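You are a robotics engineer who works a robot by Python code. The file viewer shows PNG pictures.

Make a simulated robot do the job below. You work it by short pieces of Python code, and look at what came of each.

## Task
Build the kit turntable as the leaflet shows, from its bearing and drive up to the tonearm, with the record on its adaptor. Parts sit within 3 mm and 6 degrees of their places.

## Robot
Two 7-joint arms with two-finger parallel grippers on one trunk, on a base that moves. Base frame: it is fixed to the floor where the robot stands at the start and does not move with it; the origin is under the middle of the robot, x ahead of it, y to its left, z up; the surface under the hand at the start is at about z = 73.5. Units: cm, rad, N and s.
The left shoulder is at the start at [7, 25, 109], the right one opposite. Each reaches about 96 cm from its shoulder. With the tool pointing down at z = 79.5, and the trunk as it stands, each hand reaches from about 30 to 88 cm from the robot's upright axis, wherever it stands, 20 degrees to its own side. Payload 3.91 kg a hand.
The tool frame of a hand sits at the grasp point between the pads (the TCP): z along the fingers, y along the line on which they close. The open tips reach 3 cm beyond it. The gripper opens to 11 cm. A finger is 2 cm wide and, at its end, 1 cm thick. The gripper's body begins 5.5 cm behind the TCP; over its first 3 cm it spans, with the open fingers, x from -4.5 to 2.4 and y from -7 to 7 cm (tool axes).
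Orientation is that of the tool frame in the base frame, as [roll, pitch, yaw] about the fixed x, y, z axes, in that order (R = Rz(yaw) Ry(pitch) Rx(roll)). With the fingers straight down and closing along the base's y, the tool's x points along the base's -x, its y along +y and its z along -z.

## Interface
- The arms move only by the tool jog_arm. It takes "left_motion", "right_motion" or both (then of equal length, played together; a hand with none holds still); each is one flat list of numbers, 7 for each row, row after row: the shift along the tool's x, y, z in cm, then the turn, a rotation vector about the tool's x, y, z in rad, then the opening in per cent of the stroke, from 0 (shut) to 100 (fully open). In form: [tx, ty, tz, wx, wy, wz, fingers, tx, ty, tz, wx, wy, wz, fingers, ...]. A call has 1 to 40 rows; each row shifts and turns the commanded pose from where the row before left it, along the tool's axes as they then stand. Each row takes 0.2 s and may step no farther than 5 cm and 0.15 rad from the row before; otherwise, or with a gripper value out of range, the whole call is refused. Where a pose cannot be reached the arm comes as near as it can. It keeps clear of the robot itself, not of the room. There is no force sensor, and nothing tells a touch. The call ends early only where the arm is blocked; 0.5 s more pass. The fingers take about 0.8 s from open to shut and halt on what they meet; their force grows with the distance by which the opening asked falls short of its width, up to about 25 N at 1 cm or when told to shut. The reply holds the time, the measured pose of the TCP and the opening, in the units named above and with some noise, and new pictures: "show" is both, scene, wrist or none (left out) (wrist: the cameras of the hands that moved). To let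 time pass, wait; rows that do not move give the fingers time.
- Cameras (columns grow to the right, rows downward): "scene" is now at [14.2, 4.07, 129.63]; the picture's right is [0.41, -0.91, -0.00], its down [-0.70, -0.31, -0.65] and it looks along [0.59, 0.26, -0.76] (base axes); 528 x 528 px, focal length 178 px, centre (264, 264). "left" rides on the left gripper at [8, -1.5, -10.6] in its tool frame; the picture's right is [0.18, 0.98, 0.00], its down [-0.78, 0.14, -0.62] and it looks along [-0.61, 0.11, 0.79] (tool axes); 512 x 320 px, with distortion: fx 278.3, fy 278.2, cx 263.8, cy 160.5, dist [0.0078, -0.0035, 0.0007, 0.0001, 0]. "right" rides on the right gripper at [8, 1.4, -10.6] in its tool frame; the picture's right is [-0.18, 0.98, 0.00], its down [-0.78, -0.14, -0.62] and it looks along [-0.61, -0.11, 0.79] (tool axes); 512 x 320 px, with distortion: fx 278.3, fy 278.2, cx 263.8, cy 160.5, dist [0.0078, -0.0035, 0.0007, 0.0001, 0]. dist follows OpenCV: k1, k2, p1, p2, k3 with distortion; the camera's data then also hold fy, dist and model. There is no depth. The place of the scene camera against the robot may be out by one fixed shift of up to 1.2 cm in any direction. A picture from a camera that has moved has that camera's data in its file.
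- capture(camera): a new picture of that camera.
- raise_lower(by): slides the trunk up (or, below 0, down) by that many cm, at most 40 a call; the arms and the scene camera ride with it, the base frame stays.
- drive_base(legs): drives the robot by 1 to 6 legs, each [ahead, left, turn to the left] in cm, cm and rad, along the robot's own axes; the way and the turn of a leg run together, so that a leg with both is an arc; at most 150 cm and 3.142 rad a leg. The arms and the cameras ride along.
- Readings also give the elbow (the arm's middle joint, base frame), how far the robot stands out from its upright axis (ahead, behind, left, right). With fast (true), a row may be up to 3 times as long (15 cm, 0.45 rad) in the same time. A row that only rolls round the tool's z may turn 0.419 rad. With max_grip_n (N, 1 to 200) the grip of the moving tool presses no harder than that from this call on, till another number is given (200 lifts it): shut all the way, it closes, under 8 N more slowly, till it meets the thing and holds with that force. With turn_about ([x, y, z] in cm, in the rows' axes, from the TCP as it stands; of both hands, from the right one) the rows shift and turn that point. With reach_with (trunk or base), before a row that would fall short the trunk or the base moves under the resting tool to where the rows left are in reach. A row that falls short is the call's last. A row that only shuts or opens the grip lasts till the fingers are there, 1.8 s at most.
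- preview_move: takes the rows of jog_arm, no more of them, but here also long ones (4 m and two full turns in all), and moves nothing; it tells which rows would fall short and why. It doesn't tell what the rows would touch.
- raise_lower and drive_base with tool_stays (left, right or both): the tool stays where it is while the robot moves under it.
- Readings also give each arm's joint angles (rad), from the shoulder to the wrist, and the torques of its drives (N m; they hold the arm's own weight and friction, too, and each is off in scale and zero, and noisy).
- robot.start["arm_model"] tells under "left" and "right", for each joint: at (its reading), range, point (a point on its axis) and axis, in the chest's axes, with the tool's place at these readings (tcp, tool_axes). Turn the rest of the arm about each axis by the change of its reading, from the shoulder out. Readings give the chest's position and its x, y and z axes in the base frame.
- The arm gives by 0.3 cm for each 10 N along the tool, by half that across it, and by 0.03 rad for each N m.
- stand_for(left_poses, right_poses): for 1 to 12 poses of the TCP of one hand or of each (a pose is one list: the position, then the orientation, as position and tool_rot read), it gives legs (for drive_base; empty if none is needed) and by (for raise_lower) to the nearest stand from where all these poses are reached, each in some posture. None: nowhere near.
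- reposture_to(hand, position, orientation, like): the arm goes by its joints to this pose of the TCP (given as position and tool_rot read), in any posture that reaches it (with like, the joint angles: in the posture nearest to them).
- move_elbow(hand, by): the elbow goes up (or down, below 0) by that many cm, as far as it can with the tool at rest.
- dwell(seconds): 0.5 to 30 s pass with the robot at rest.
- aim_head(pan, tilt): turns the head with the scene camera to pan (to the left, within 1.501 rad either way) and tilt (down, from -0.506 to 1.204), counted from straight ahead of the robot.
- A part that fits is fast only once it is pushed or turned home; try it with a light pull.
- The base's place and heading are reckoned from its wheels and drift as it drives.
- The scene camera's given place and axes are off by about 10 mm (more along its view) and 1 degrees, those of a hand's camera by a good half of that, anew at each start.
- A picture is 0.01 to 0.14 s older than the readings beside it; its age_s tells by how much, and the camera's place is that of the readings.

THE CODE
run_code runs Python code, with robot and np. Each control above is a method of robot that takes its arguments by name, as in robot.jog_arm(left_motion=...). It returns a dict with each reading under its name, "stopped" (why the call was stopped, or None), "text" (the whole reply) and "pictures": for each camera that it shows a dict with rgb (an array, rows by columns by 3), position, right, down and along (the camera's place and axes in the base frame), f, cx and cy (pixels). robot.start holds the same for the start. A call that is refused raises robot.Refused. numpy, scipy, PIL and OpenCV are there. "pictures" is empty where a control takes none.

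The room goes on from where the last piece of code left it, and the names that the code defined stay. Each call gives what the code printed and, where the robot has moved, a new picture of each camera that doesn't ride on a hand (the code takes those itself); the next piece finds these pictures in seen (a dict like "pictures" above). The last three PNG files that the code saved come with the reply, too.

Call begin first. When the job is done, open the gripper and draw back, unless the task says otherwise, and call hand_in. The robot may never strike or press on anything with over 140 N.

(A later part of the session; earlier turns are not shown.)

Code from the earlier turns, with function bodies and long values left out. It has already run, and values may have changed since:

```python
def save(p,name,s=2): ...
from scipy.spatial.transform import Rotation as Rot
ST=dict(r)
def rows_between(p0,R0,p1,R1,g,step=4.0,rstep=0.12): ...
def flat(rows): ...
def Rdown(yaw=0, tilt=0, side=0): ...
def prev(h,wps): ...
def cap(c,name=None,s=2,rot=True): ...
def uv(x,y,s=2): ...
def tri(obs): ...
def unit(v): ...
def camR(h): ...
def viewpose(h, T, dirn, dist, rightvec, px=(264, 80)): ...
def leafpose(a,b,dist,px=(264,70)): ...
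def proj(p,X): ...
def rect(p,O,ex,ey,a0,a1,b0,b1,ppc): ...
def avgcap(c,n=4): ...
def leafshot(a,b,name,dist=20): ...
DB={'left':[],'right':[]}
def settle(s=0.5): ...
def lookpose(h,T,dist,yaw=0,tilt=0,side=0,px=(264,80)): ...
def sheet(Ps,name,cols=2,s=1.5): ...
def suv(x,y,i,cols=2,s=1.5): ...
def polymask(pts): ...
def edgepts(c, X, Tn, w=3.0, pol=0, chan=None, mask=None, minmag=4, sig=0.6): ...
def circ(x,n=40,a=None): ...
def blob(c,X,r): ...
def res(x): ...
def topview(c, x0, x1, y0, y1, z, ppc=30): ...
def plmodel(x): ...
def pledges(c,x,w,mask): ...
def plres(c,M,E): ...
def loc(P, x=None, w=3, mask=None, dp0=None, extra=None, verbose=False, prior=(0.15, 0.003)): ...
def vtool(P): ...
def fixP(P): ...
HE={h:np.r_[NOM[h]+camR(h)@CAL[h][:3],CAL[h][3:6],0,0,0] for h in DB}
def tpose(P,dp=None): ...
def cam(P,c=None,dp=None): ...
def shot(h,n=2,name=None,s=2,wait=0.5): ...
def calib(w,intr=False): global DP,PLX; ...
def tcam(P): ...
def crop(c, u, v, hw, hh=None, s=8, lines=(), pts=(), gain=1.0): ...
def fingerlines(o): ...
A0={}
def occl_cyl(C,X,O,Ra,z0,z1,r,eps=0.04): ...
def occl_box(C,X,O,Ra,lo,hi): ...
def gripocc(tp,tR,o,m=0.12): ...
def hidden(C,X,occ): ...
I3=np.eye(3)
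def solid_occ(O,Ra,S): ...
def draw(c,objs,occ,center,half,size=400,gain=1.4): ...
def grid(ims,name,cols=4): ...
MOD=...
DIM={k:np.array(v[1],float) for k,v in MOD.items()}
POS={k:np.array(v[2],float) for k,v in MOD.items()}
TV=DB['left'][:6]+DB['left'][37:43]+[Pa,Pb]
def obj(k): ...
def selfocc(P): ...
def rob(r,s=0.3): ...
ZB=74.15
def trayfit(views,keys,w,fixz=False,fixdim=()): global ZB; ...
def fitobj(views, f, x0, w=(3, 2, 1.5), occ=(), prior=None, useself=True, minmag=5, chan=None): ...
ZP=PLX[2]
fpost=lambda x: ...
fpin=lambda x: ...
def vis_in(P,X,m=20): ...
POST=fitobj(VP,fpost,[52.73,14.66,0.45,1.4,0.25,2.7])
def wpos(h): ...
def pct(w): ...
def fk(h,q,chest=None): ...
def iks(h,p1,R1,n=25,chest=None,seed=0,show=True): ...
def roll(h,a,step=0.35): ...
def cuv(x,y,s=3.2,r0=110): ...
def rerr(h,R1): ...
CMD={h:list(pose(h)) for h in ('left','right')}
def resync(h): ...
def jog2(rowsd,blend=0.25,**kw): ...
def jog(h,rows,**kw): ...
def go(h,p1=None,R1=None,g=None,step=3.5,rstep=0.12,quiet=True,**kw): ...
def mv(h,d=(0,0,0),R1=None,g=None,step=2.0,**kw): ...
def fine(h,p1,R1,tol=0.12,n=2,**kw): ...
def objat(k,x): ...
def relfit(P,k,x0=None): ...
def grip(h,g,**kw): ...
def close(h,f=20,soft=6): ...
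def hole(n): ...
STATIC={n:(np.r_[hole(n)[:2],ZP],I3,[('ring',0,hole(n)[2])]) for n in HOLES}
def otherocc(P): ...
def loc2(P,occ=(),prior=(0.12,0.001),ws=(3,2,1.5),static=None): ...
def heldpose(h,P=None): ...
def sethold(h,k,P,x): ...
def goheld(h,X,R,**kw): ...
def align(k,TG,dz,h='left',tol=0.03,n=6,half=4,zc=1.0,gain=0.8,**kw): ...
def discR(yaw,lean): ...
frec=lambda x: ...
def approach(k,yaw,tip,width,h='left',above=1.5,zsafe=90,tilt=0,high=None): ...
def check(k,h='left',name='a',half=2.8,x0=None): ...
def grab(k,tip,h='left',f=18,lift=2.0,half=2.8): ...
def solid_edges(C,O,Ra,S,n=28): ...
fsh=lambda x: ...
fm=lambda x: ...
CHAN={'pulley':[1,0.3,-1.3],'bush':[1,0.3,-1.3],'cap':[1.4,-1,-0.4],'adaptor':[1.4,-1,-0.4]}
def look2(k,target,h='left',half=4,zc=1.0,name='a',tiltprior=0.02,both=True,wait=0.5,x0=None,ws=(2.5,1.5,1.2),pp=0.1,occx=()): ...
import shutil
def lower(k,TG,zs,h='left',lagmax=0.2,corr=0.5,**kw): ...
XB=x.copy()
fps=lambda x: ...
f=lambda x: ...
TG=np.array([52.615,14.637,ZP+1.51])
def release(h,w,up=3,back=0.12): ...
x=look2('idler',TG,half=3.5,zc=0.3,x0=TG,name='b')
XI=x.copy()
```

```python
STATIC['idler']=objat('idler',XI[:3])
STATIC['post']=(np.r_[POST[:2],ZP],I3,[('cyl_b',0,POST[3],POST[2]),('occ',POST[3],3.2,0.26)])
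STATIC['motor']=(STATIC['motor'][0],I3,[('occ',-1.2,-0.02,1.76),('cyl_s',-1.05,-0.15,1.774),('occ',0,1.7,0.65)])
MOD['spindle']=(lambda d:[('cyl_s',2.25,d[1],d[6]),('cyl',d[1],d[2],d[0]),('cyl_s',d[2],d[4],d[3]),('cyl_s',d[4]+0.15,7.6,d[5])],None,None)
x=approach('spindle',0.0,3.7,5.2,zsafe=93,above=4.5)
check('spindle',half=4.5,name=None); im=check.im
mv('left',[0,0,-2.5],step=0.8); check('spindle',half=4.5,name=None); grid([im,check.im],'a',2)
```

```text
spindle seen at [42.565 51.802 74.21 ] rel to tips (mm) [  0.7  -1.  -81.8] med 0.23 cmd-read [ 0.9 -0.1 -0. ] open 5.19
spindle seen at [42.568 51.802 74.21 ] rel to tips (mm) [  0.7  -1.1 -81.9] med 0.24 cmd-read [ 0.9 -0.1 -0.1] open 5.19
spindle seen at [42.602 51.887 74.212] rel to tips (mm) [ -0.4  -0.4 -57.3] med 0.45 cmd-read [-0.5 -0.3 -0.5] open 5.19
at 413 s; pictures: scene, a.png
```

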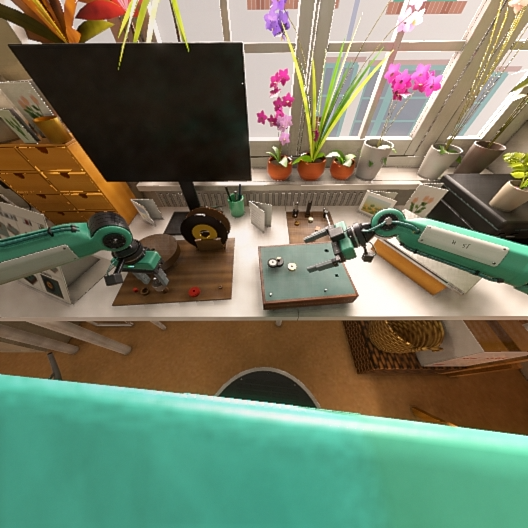

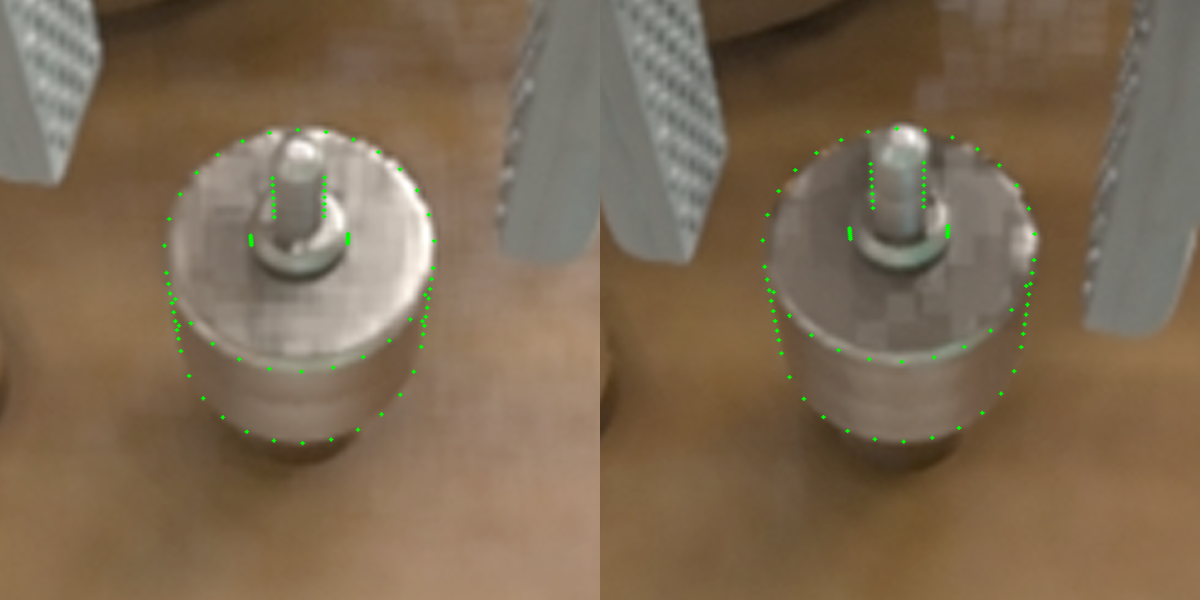

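```python
grab('spindle',3.7,f=22,half=4.5,lift=3.2)
shutil.copy('a.png','b.png')
OBS4=lookpose('right',[52.5,8,82],29,1.6,1.0); print(OBS4[0]); go('right',*OBS4)
TG=np.r_[XB[:2],XB[2]+DIM['bush'][3]]; print(TG)
mv('left',[0,0,9],step=3); R=Rdown(-0.3); goheld('left',TG+[0,0,5.5],R); goheld('left',TG+[0,0,1.5],R,step=1.5)
x=look2('spindle',TG,half=5,zc=3)
```

```text
spindle seen at [42.644 51.852 74.204] rel to tips (mm) [  1.6  -0.2 -36.3] med 0.14 cmd-read [ 0.7 -0.1  0.3] open 5.19
spindle seen at [42.718 51.875 74.2  ] rel to tips (mm) [  0.7   0.3 -36.7] med 0.31 cmd-read [0.2 0.1 0.4] open 5.19
closed 3.7 3.67
spindle seen at [42.742 51.916 74.211] rel to tips (mm) [  0.3  -0.1 -36.5] med 0.23 cmd-read [-0.4 -0.9  0.5] open 3.67
held [-0.034 -0.006  6.653]
after lift: shift mm [ 0.08 -0.25 -0.09] 3.67
[52.455 -7.148 88.65 ]
[52.531  7.993 80.613]
loc [(0.09, 272, [0.6, 0.1, -0.3]), (0.15, 309, [-0.5, -1.1, -0.2])] fit 0.25 [55, 45]
  via tool: d mm [ 1.05  0.41 14.48]  | fit: d mm [ 1.71  0.36 14.54] tilt mrad [ 4. -8.] open 3.67 lag [ 1.   0.2 -0.6] tq [26.84, -0.34, 10.89, 0.95]
at 430 s; pictures: scene, b.png, a.png
```

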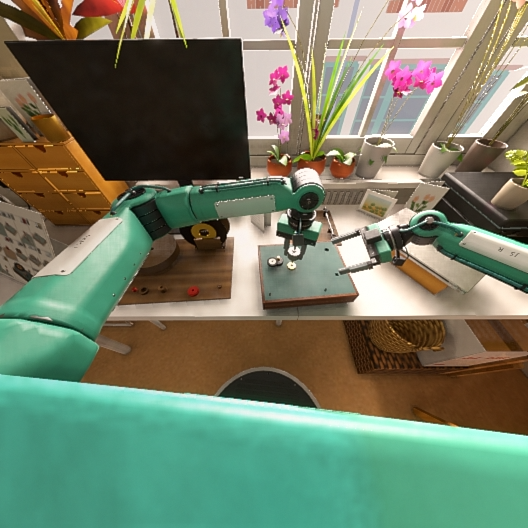

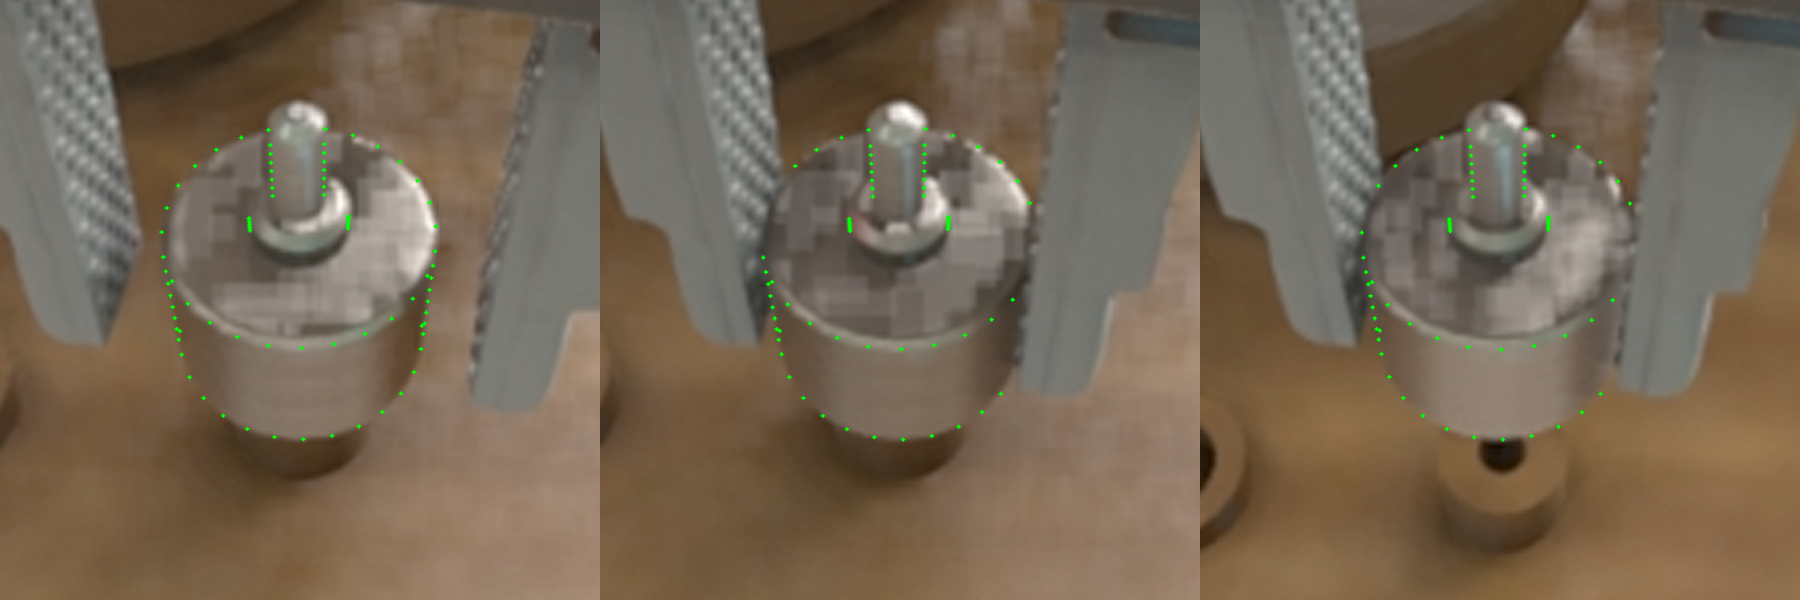

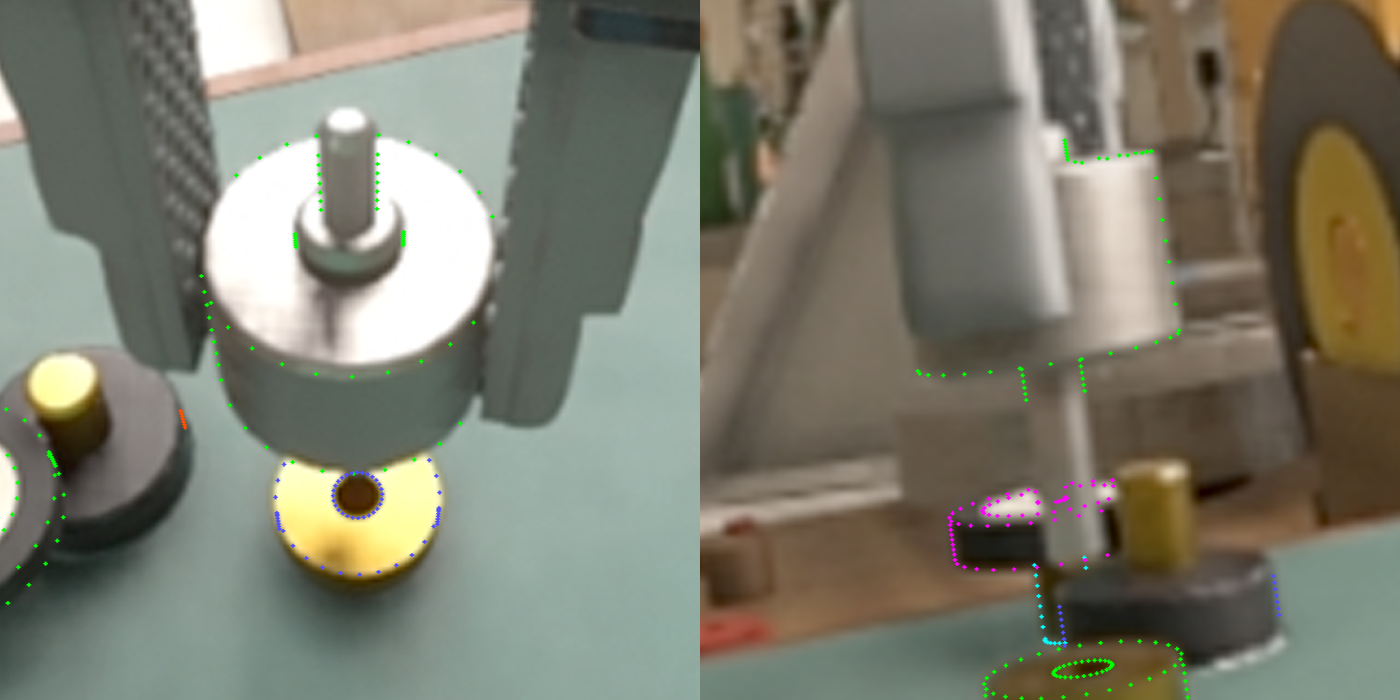

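```python
V=look2.V; gocc=gripocc(*tpose(V[0]),3.75,0.12)
def spS(r,z0,R_=1.887): return [('cyl_s',z0+0.1,1.4,r),('cyl_s',1.4,3.0,r),('near',z0,r-0.05,5),('cyl_b',3.0,5.5,R_),('far',5.6,R_-0.08,9),('cyl_s',5.6,6.0,0.67),('cyl_s',6.15,7.6,0.35)]
f=lambda x:(x[:3],Rot.from_rotvec([x[3],x[4],0]).as_matrix(),spS(x[5],x[6],x[7]))
xx=fitobj(V,f,np.r_[x,0.37,0,1.887],w=(2,1.5,1.2),occ=gocc,prior=[.1,.1,.1,.02,.02,.05,.2,.02]); print(xx[:3]-TG,xx[3:],fitobj.info, look2.x0-TG)
grid([draw(cam(V_),[f(xx)],gocc,xx[:3]+[0,0,2.5],4.2,800) for V_ in V],'a',2)
```

```text
[0.138 0.045 1.507] [ 0.007 -0.002  0.401 -0.     1.892] {'med': 0.20997352074063944, 'n': [54, 59], 'sd': array([0.015, 0.021, 0.013, 0.004, 0.004, 0.012, 0.027, 0.006])} [0.105 0.041 1.448]
at 430 s; pictures: a.png
```

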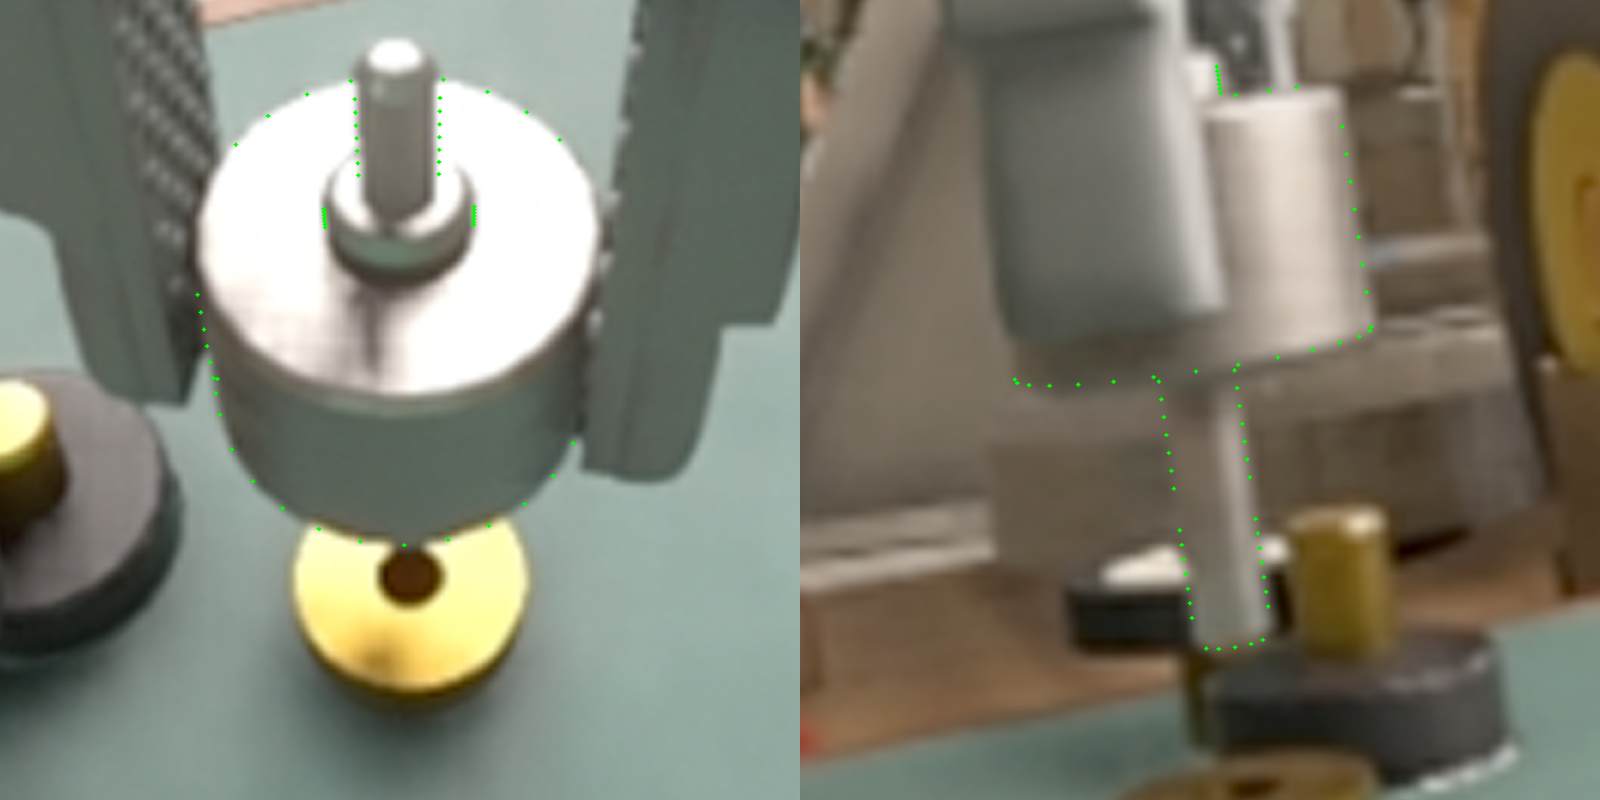

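```python
MOD['spindle']=(lambda d:spS(0.4,0,1.892),None,None)
sethold('left','spindle',V[0],xx[:5])
mv('left',[-0.12,-0.04,-1.25],step=0.4)
lower.x=align('spindle',TG,0.25,half=4.5,zc=2.5,tiltprior=0.005,tol=0.04,n=6,gain=0.6)
x=lower('spindle',TG,[-0.3,-1.3,-2.6,-3.1],half=4.5,zc=3.5,tiltprior=0.01)
```

```text
held [-0.065  0.008  6.594]
loc [(0.1, 226, [-0.2, 0.0, -0.5]), (0.13, 290, [-0.5, -1.2, -0.2])] fit 0.18 [53, 56]
  via tool: d mm [1.05 0.2  2.84]  | fit: d mm [1.12 0.27 2.71] tilt mrad [ 8. -2.] open 3.67 lag [ 1.9  0.4 -0.3] tq [27.02, -0.9, 11.27, 1.7]
loc [(0.11, 212, [0.8, 0.4, 0.5]), (0.15, 295, [-0.5, -1.1, -0.2])] fit 0.18 [53, 51]
  via tool: d mm [-0.1   0.1   2.63]  | fit: d mm [-0.02  0.17  2.5 ] tilt mrad [ 8. -2.] open 3.67 lag [ 1.4  0.5 -0.5] tq [26.34, -0.86, 11.04, 1.14]
loc [(0.1, 193, [0.4, 0.1, -0.1]), (0.15, 269, [-0.5, -1.2, -0.2])] fit 0.19 [52, 53]
  via tool: d mm [-0.38 -0.55 -3.85]  | fit: d mm [-0.28 -0.43 -4.07] tilt mrad [ 9. -2.] open 3.67 lag [ 1.  -0.1 -1.5] tq [27.04, -0.54, 9.89, 1.49]
loc [(0.09, 161, [0.0, -0.7, 0.5]), (0.11, 241, [-0.3, -1.2, -0.1])] fit 0.21 [49, 38]
  via tool: d mm [ -0.96  -0.44 -11.99]  | fit: d mm [ -0.46  -0.25 -12.46] tilt mrad [11. -6.] open 3.67 lag [ 0.3 -0.2 -0.7] tq [26.13, -0.52, 10.43, 1.77]
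loc [(0.12, 145, [0.7, -0.3, 0.6]), (0.1, 200, [-0.4, -1.2, -0.1])] fit 0.24 [50, 25]
  via tool: d mm [ -0.08  -0.44 -26.31]  | fit: d mm [  0.32  -0.33 -26.8 ] tilt mrad [ 8. -5.] open 3.67 lag [ 1.  -0.3 -1.5] tq [26.46, -0.88, 11.33, 2.04]
loc [(0.1, 150, [0.1, 0.5, -0.4]), (0.1, 200, [-0.4, -1.2, -0.1])] fit 0.22 [50, 26]
  via tool: d mm [ -0.66  -0.11 -28.18]  | fit: d mm [ -0.29   0.   -28.51] tilt mrad [ 7. -9.] open 3.67 lag [ 0.5 -0.   0.8] tq [22.83, -1.16, 8.0, 1.18]
resistance at -2.8506280070820367
at 440 s; pictures: scene, a.png
```

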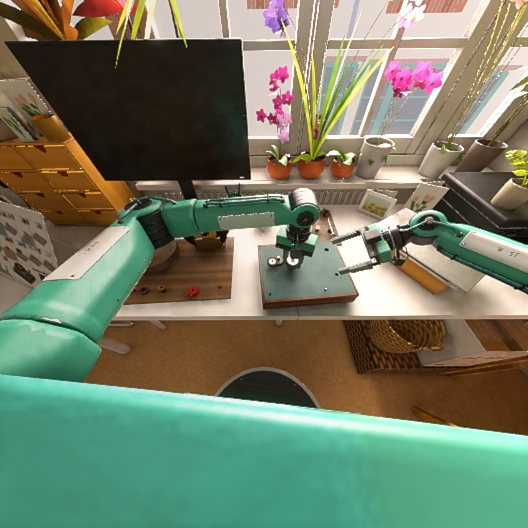

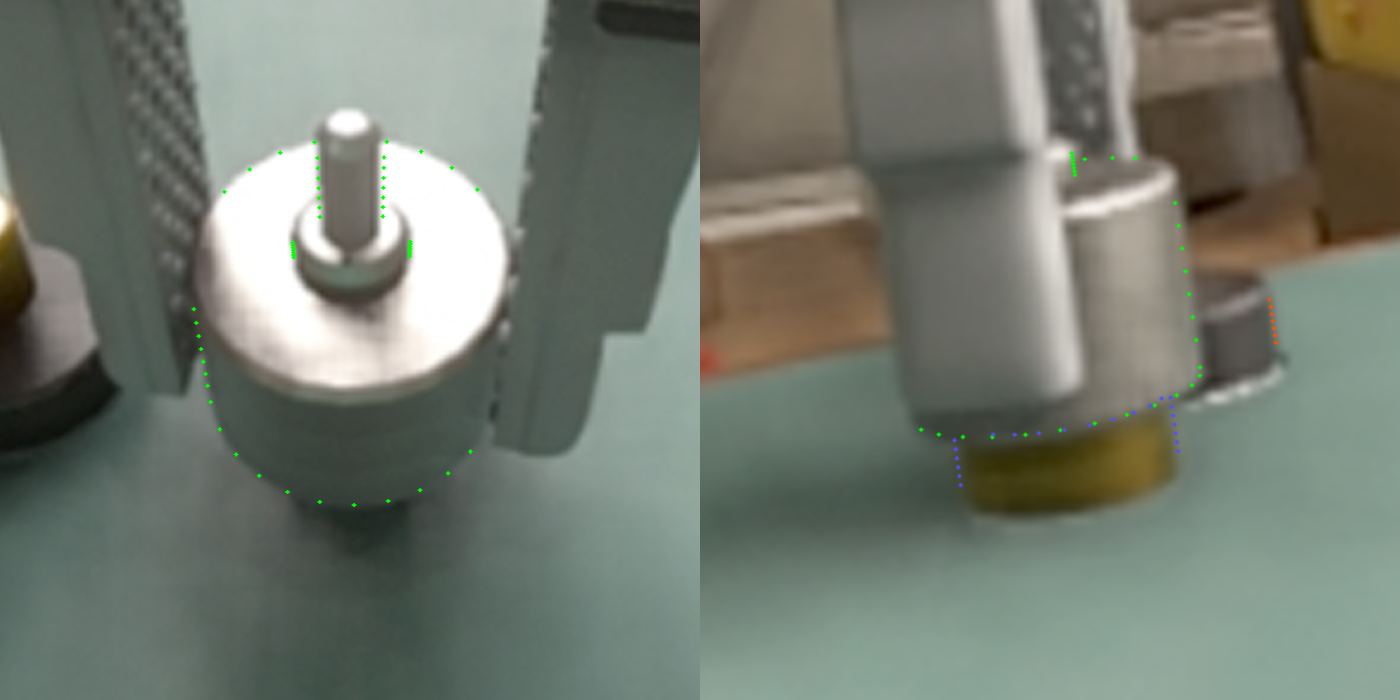

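```python
release('left',4.5,up=4.5,back=0.2)
x=look2('spindle',TG,half=4.5,zc=5,x0=TG+[0,0,-2.85],name='b'); XS=x.copy()
STATIC['bush']=(XB[:3].copy(),I3,[('cyl_s',1.8,2.76,1.405)])
STATIC['spindle']=(XS[:3].copy(),objat('spindle',XS)[1],[('cyl_b',3.0,5.55,1.892),('cyl_s',5.6,6.0,0.67),('cyl_s',6.15,7.8,0.35)])
MOD['cap']=(lambda d:[('cyl_b',0,d[1]-0.1,d[0]),('far',d[1],d[0]-0.09),('occ',0,d[1]-0.02,d[0]-0.09)],None,None); DIM['cap']=np.array([0.62,1.18])
def check(k,h='left',name='a',half=2.8,x0=None):
    P=shot(h,2); x=fitobj([P],lambda x:objat(k,x),np.r_[POS[k],ZB] if x0 is None else x0,prior=[.2,.2,.02],chan=CHAN.get(k)); tp,tR=tpose(P); tip=tp+3*tR[:,2]
    print(k,'seen at',x,'rel to tips (mm)',((x-tip)*10).round(1),'med',round(fitobj.info['med'],2),'cmd-read',((CMD[h][0]-tp)*10).round(1),'open',P['open'])
    S=MOD[k][0](DIM[k]); zt=max(s[2] for s in S if s[0].startswith('cyl'))
    check.im=draw(cam(P),[objat(k,x)],selfocc(P),x+[0,0,zt/2],half,600)
    if name: grid([check.im],name,1)
    check.P=P; check.d=x-tip; check.x=x
    return x
x=approach('cap',-1.45,0.45,2.3,zsafe=94,above=2.0); print(ST['left_elbow'])
check('cap',half=4.5)
```

```text
loc [(0.1, 214, [0.3, -0.5, -0.2]), (0.1, 202, [-0.4, -1.2, -0.1])] fit 0.18 [60, 56]
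  via tool: d mm [  0.    0.  -28.5]  | fit: d mm [  0.16  -0.08 -28.26] tilt mrad [32.  3.] open 4.49 lag [-0.3 -0.3 -1.6] tq [26.46, 0.03, 10.16, 1.51]
cap seen at [41.716 61.919 74.215] rel to tips (mm) [ -0.5   0.5 -23.8] med 0.27 cmd-read [-0.8  0.7  0.4] open 2.37
[9.75, 78.26, 108.01]
cap seen at [41.734 61.919 74.213] rel to tips (mm) [ -0.3   0.4 -23.8] med 0.48 cmd-read [-0.8  0.7  0.4] open 2.37
at 452 s; pictures: scene, b.png, a.png
```

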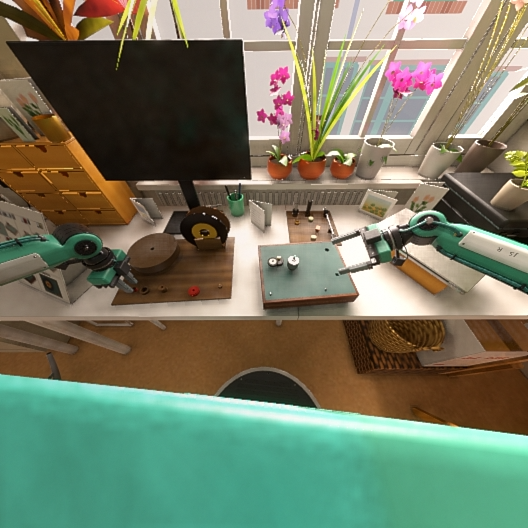

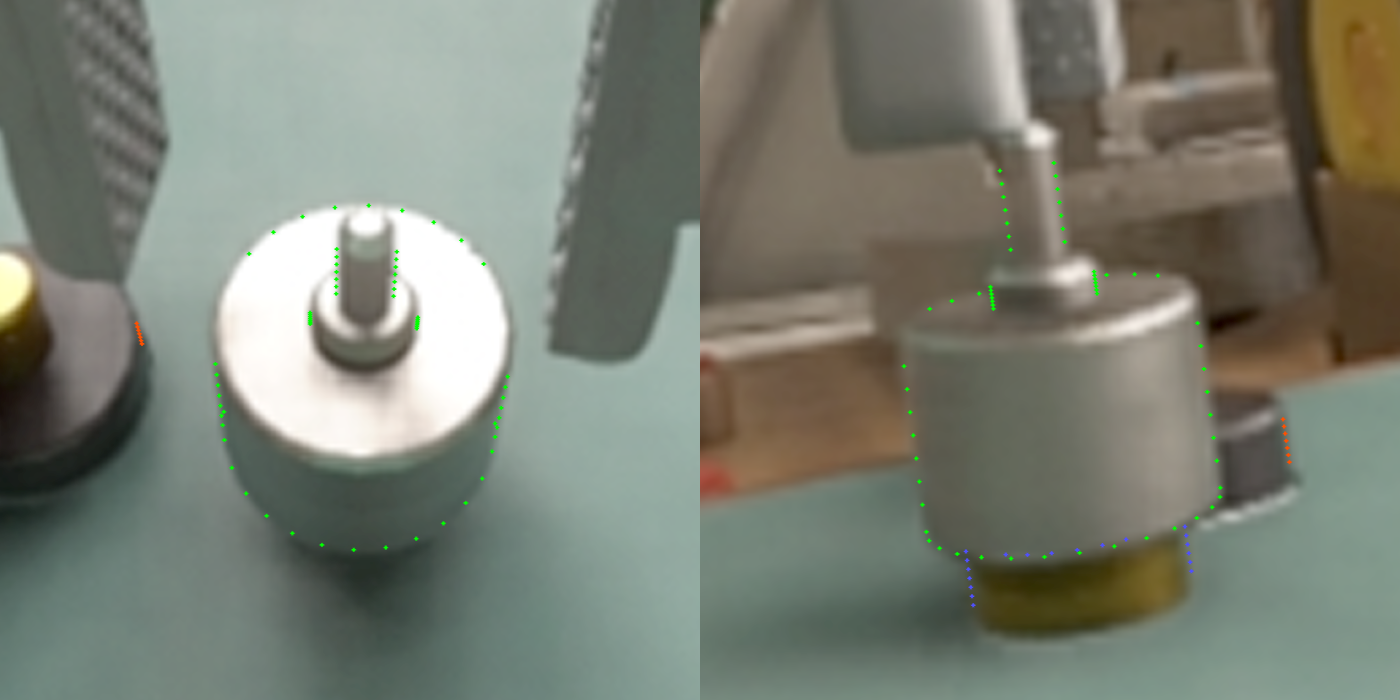

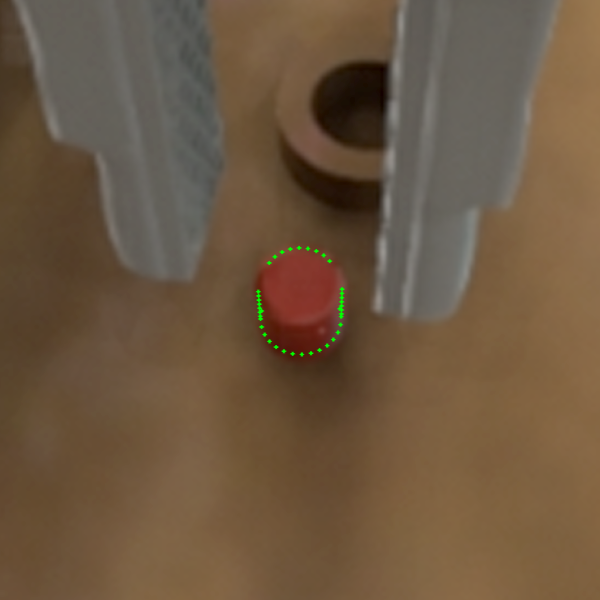

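```python
grab('cap',0.42,f=16,half=2)
shutil.copy('a.png','b.png')
OBS5=lookpose('right',[52.6,14.6,82.5],28,1.95,0.95); print(OBS5[0],OBS5[0]+OBS5[1]@HE['right'][:3]); go('right',*OBS5)
TG=np.array([52.615,14.637,XI[2]+DIM['idler'][4]]); print(TG)
mv('left',[0,0,13],step=3); R=Rdown(-1.15); goheld('left',TG+[0,0,7],R); goheld('left',TG+[0,0,2.0],R,step=1.5)
x=look2('cap',TG,half=3,zc=-0.3,tiltprior=0.005)
```

```text
cap seen at [41.883 62.02  74.214] rel to tips (mm) [-0.1  0.4 -4.6] med 0.62 cmd-read [-2.3 -0.  -0. ] open 2.37
closed 1.23 1.22
cap seen at [41.742 62.019 74.214] rel to tips (mm) [ 0.3  0.8 -4.1] med 0.2 cmd-read [-0.6  0.3  0.5] open 1.22
held [0.078 0.041 3.411]
after lift: shift mm [-0.39  0.1   0.  ] 1.22
[57.324  1.604 89.655] [ 61.364 -12.173  89.571]
[52.615 14.637 81.915]
loc [(0.11, 200, [-0.2, 0.0, -0.1]), (0.11, 213, [-0.2, 0.3, 0.3])] fit 0.24 [19, 28]
  via tool: d mm [ 0.98 -0.99 20.8 ]  | fit: d mm [ 0.81 -1.97 19.69] tilt mrad [-3. -1.] open 1.22 lag [ 0.4 -0.8  0.5] tq [25.92, -0.83, 10.15, 2.11]
at 468 s; pictures: scene, b.png, a.png
```

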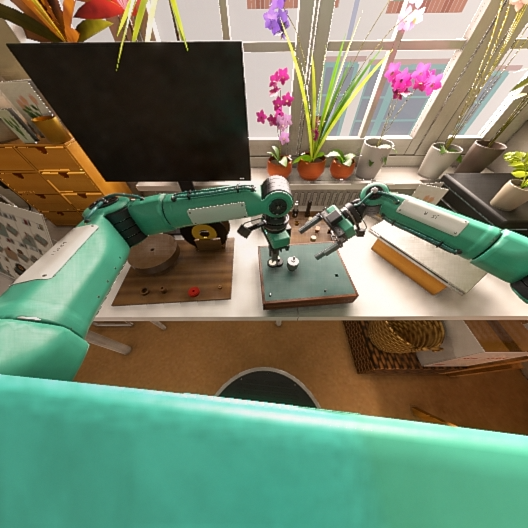

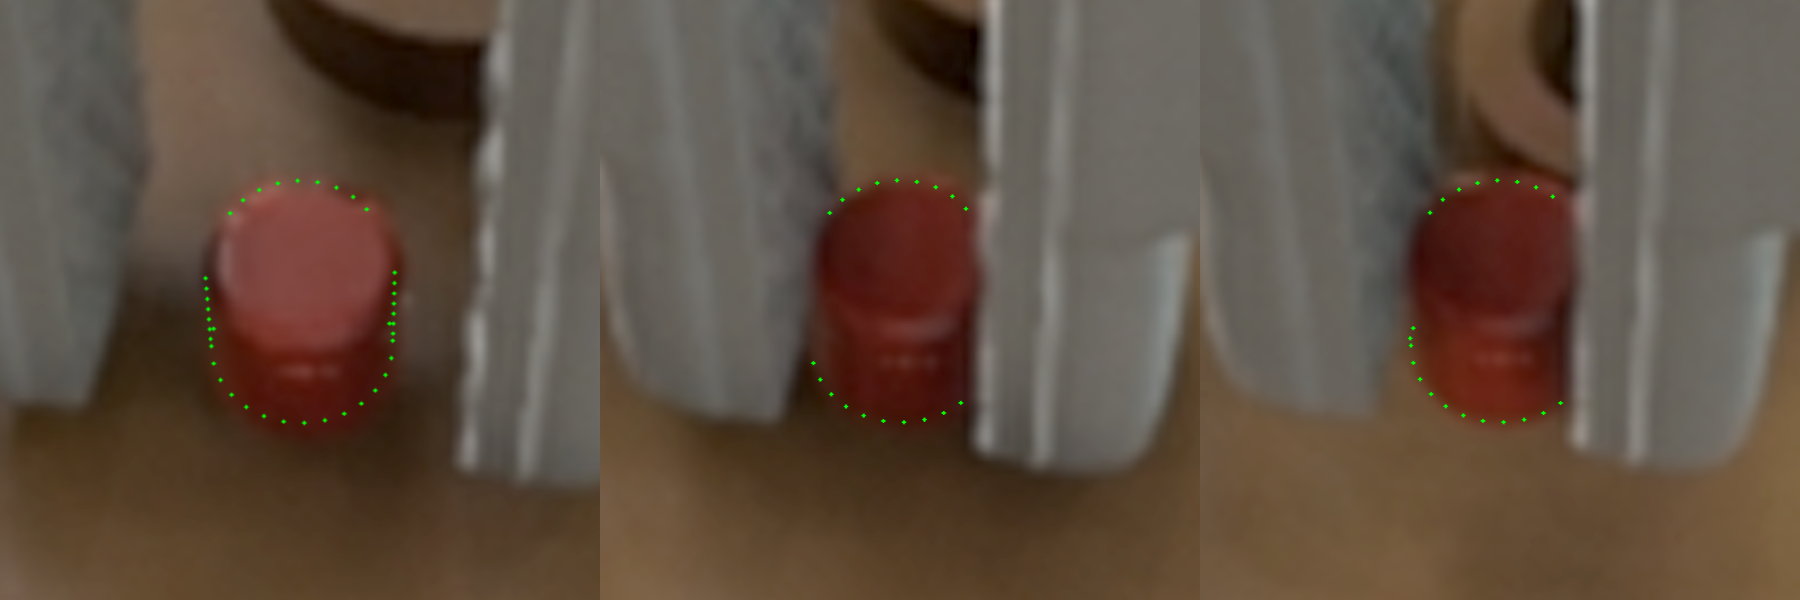

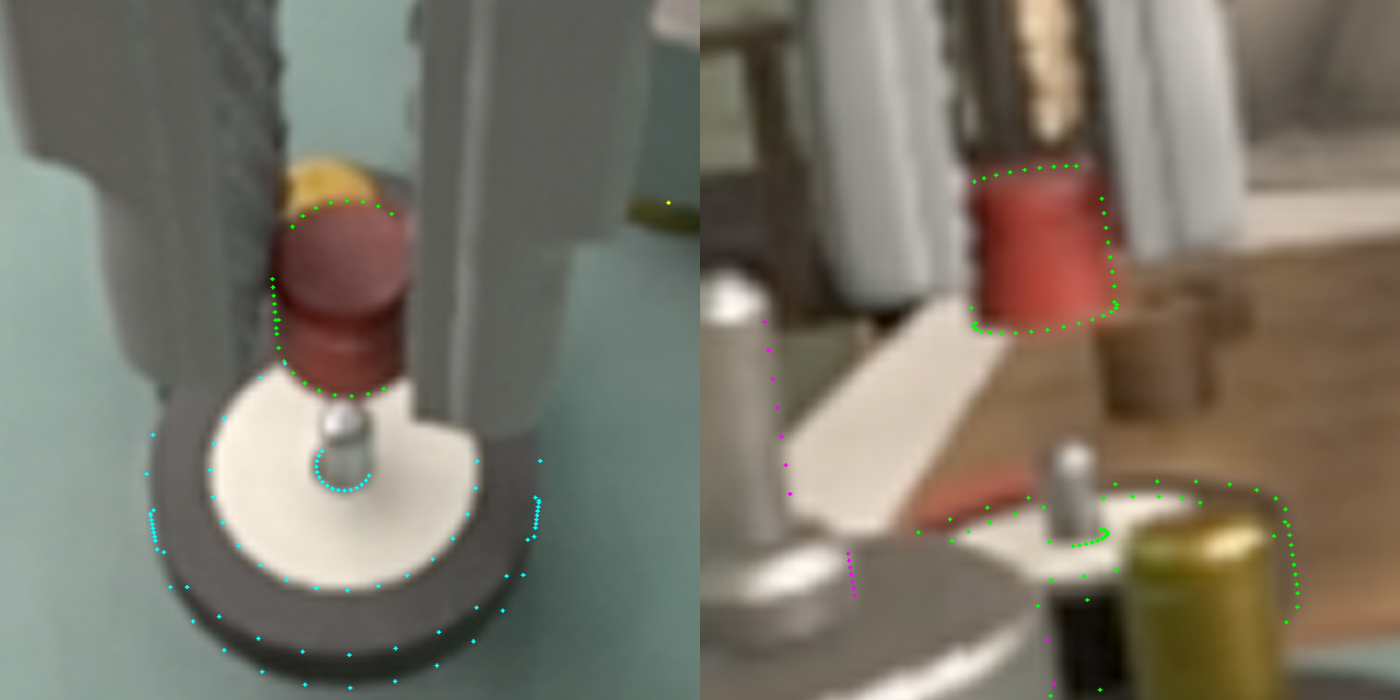

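```python
sethold('left','cap',look2.V[0],x[:3])
mv('left',[-0.07,0.17,-0.9],step=0.3)
lower.x=align('cap',TG,1.05,half=2.2,zc=0,tiltprior=0.005,tol=0.04,n=6,gain=0.6)
x=lower('cap',TG,[0.55,0.15,-0.12],half=2.2,zc=0.4,tiltprior=0.01)
```

```text
held [-0.004 -0.014  3.522]
loc [(0.1, 190, [-0.7, -0.5, -0.2]), (0.11, 206, [-0.1, 0.2, 0.2])] fit 0.27 [20, 28]
  via tool: d mm [-1.21 -0.22 10.84]  | fit: d mm [-1.04 -0.76 10.97] tilt mrad [-0. -0.] open 1.22 lag [-0.9 -0.7  0.7] tq [26.07, 0.08, 9.76, 1.34]
loc [(0.09, 187, [-0.1, -0.3, 0.2]), (0.11, 204, [-0.0, 0.2, 0.2])] fit 0.19 [18, 28]
  via tool: d mm [-0.43  0.42 11.11]  | fit: d mm [-0.31 -0.05 11.24] tilt mrad [-0.  0.] open 1.22 lag [-0.8 -0.5  0.9] tq [25.25, 0.56, 10.31, 1.63]
loc [(0.07, 155, [-0.0, 0.4, 0.1]), (0.11, 208, [-0.1, 0.2, 0.2])] fit 0.16 [17, 29]
  via tool: d mm [-0.47  0.07  5.39]  | fit: d mm [-0.39 -0.39  5.75] tilt mrad [2. 1.] open 1.22 lag [-1.  -0.9  1. ] tq [24.93, 0.29, 9.84, 2.16]
loc [(0.09, 154, [0.1, -0.1, 0.5]), (0.08, 187, [-0.1, 0.2, 0.2])] fit 0.25 [15, 28]
  via tool: d mm [0.15 0.2  1.23]  | fit: d mm [ 0.28 -0.24  1.7 ] tilt mrad [-4. -1.] open 1.22 lag [-0.5 -1.   1.1] tq [25.02, 0.63, 10.28, 1.77]
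loc [(0.1, 153, [-0.2, -0.4, -0.5]), (0.1, 179, [-0.1, 0.5, 0.2])] fit 0.17 [15, 22]
  via tool: d mm [-0.    0.34 -0.18]  | fit: d mm [ 0.18 -0.1   0.26] tilt mrad [-4. -0.] open 1.22 lag [-0.6 -0.9  2.5] tq [23.68, 0.61, 8.27, 1.44]
at 474 s; pictures: scene, a.png
```

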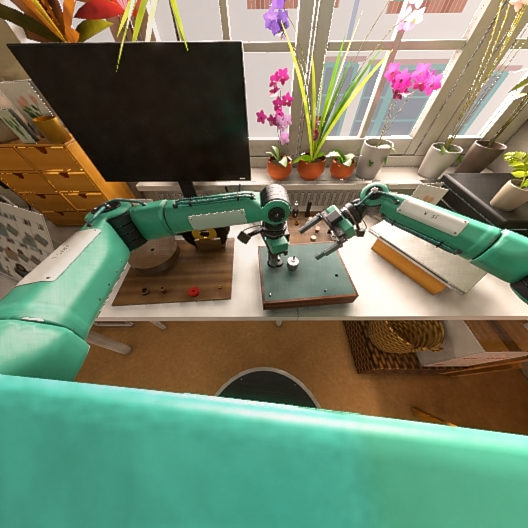

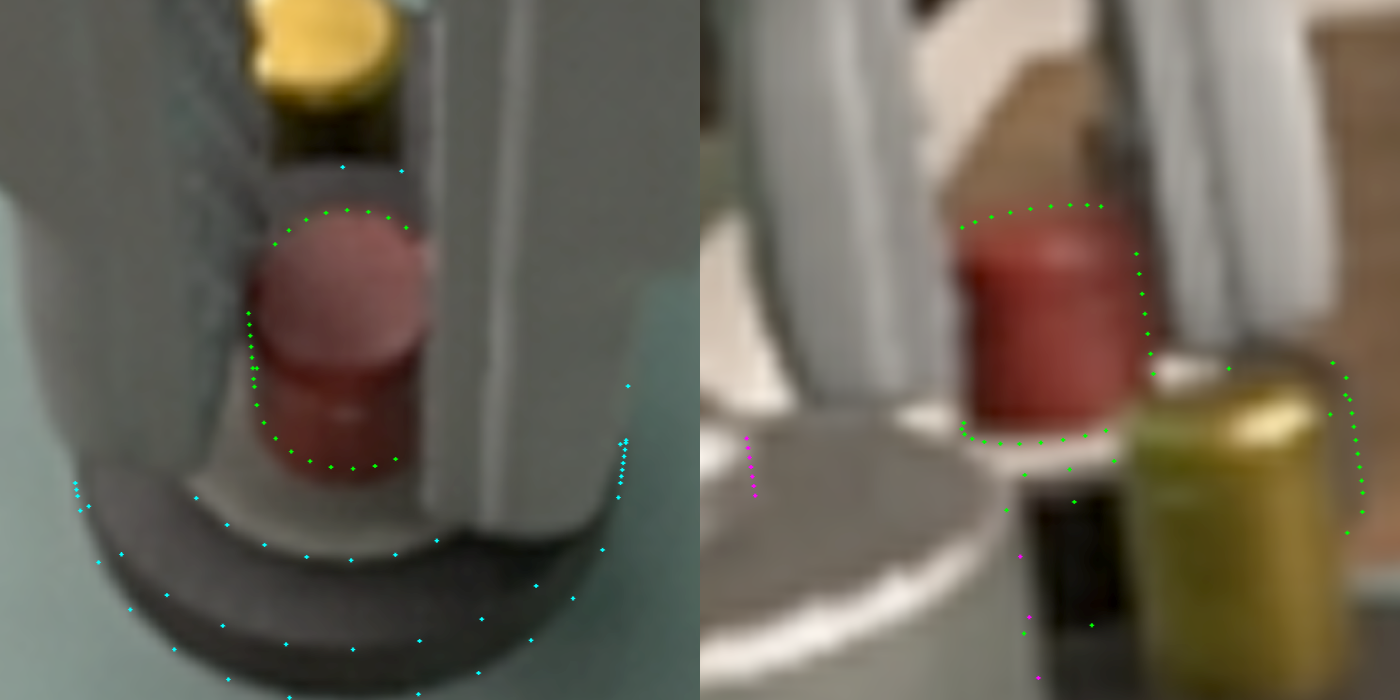

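```python
release('left',1.9,up=3.5,back=0.12)
x=look2('cap',TG,half=5,zc=0.3,x0=TG,name='a',tiltprior=0.01); XC=x.copy()
STATIC['cap']=(XC[:3].copy(),I3,[('occ',0,1.25,0.7)])
D=DB['right'][18:22]
pts=dict(knobA=[(370,138),(1162,140),(324,483),(1146,512)],knobB=[None,None,(486,605),None],weight=[(280,190),(1061,152),(281,585),(1049,550)],cart=[(431,228),(1175,246),(431,515),(1201,568)],pillar=[(245,55),None,None,(1033,421)],hub=[(457,69),None,(353,378),(1234,455)],head=[None,None,(561,502),(1378,636)],rest=[(340,38),(1161,33),(252,402),(1118,408)])
for n,q in pts.items():
    ob=[(cam(D[i]),*suv(*a,i)) for i,a in enumerate(q) if a]
    if n=='knobB': ob+=[(cam(DB['right'][2]),*suv(585,507,2)),(cam(DB['right'][0]),*suv(406,55,0))]
    X,e=tri(ob); A0[n]=X; print(n,X,e)
```

```text
loc [(0.09, 203, [0.9, -0.1, 0.6]), (0.1, 187, [-0.1, 0.3, 0.2])] fit 0.31 [35, 26]
  via tool: d mm [0. 0. 0.]  | fit: d mm [ 0.59 -0.03  0.39] tilt mrad [-3.  2.] open 1.94 lag [-0.4 -0.6  0.9] tq [25.48, 0.51, 10.45, 1.78]
knobA [85.082 -1.625 75.512] [0.137 0.142 0.075 0.065]
knobB [72.371 -1.947 75.783] [0.079 0.075 0.107]
weight [82.326  4.89  75.303] [0.126 0.105 0.05  0.021]
cart [77.872 -4.118 76.395] [0.115 0.158 0.061 0.065]
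pillar [88.752  5.832 81.855] [0.067 0.067]
hub [88.818 -8.867 77.404] [0.073 0.117 0.101]
head [71.995 -9.92  77.229] [0.205 0.205]
rest [88.897 -0.375 82.145] [0.109 0.116 0.159 0.05 ]
at 478 s; pictures: scene, a.png
```

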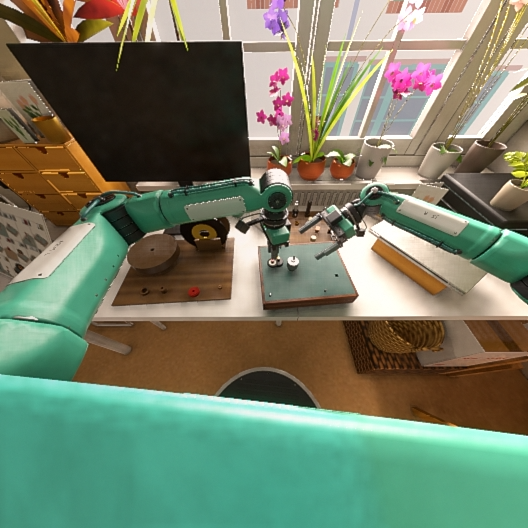

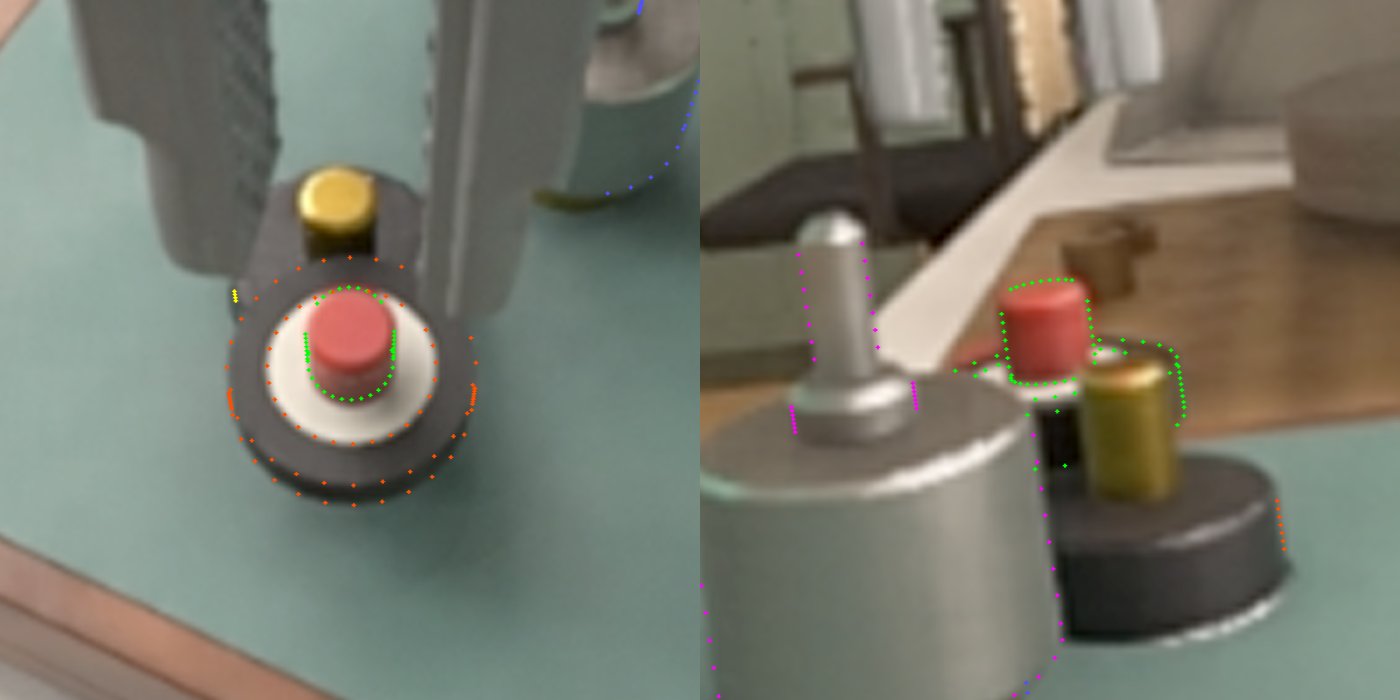

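```python
mv('left',[0,0,8],step=3); go('left',[46,42,98],Rdown(-1.2),g=100)
go('right',[58,-8,98],Rdown(1.95,0.3)); go('right',[60,-10,99],Rdown(1.95,0))
roll('right',-(2*np.pi-1.95)); print(ST['right_joint angles'],ST['right_tool_rot'])
n0=len(DB['right'])
for T,d,yaw,tilt in [([76,-3,75],24,0,0.1),([76,-3,75],24,-1.2,0.1),([84,-1,76],24,0.0,0.35),([86,-1,78],25,0.3,0.9),([84,-4,77],25,-0.6,0.7)]:
    p,R=lookpose('right',T,d,yaw,tilt); print(p,p+3*R[:,2],p+R@HE['right'][:3])
    prev('right',[(p,R)])
```

```text
[1.658, 0.782, -1.461, 1.721, -1.484, 1.731, -2.194] [3.141, -0.001, -3.141]
[74.077 -2.838 86.555] [74.376 -2.838 83.57 ] [64.581 -1.491 97.239]
every row is in reach
[75.454 -1.149 86.555] [75.563 -1.428 83.57 ] [73.269  8.19  97.239]
every row is in reach
[79.278 -0.838 86.72 ] [80.307 -0.838 83.902] [67.434  0.509 94.722]
every row is in reach
[75.822 -3.911 84.962] [78.067 -3.216 83.098] [61.782 -6.844 85.594]
every row is in reach
[76.709  1.263 85.926] [78.304  0.172 83.632] [66.022 10.206 89.382]
every row is in reach
at 488 s; pictures: scene
```

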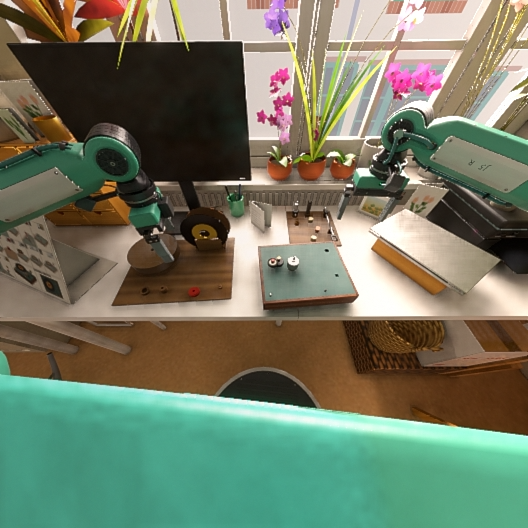

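```python
for T,d,yaw,tilt in [([76,-3,75],24,0,0.1),([76,-3,75],24,-1.2,0.1),([84,-1,76],24,0.0,0.35),([84,-4,77],25,-0.6,0.7),([86,-1,78],25,0.3,0.85)]:
    p,R=lookpose('right',T,d,yaw,tilt); go('right',p+[0,0,2],R); go('right',p,R); shot('right',3)
RT=DB['right'][n0:]; sheet(RT[:4],'a'); print(n0)
save(np.ascontiguousarray(RT[4]['rgb'][::-1,::-1][110:,60:460]),'b.png',4)
```

```text
91
at 506 s; pictures: scene, a.png, b.png
```

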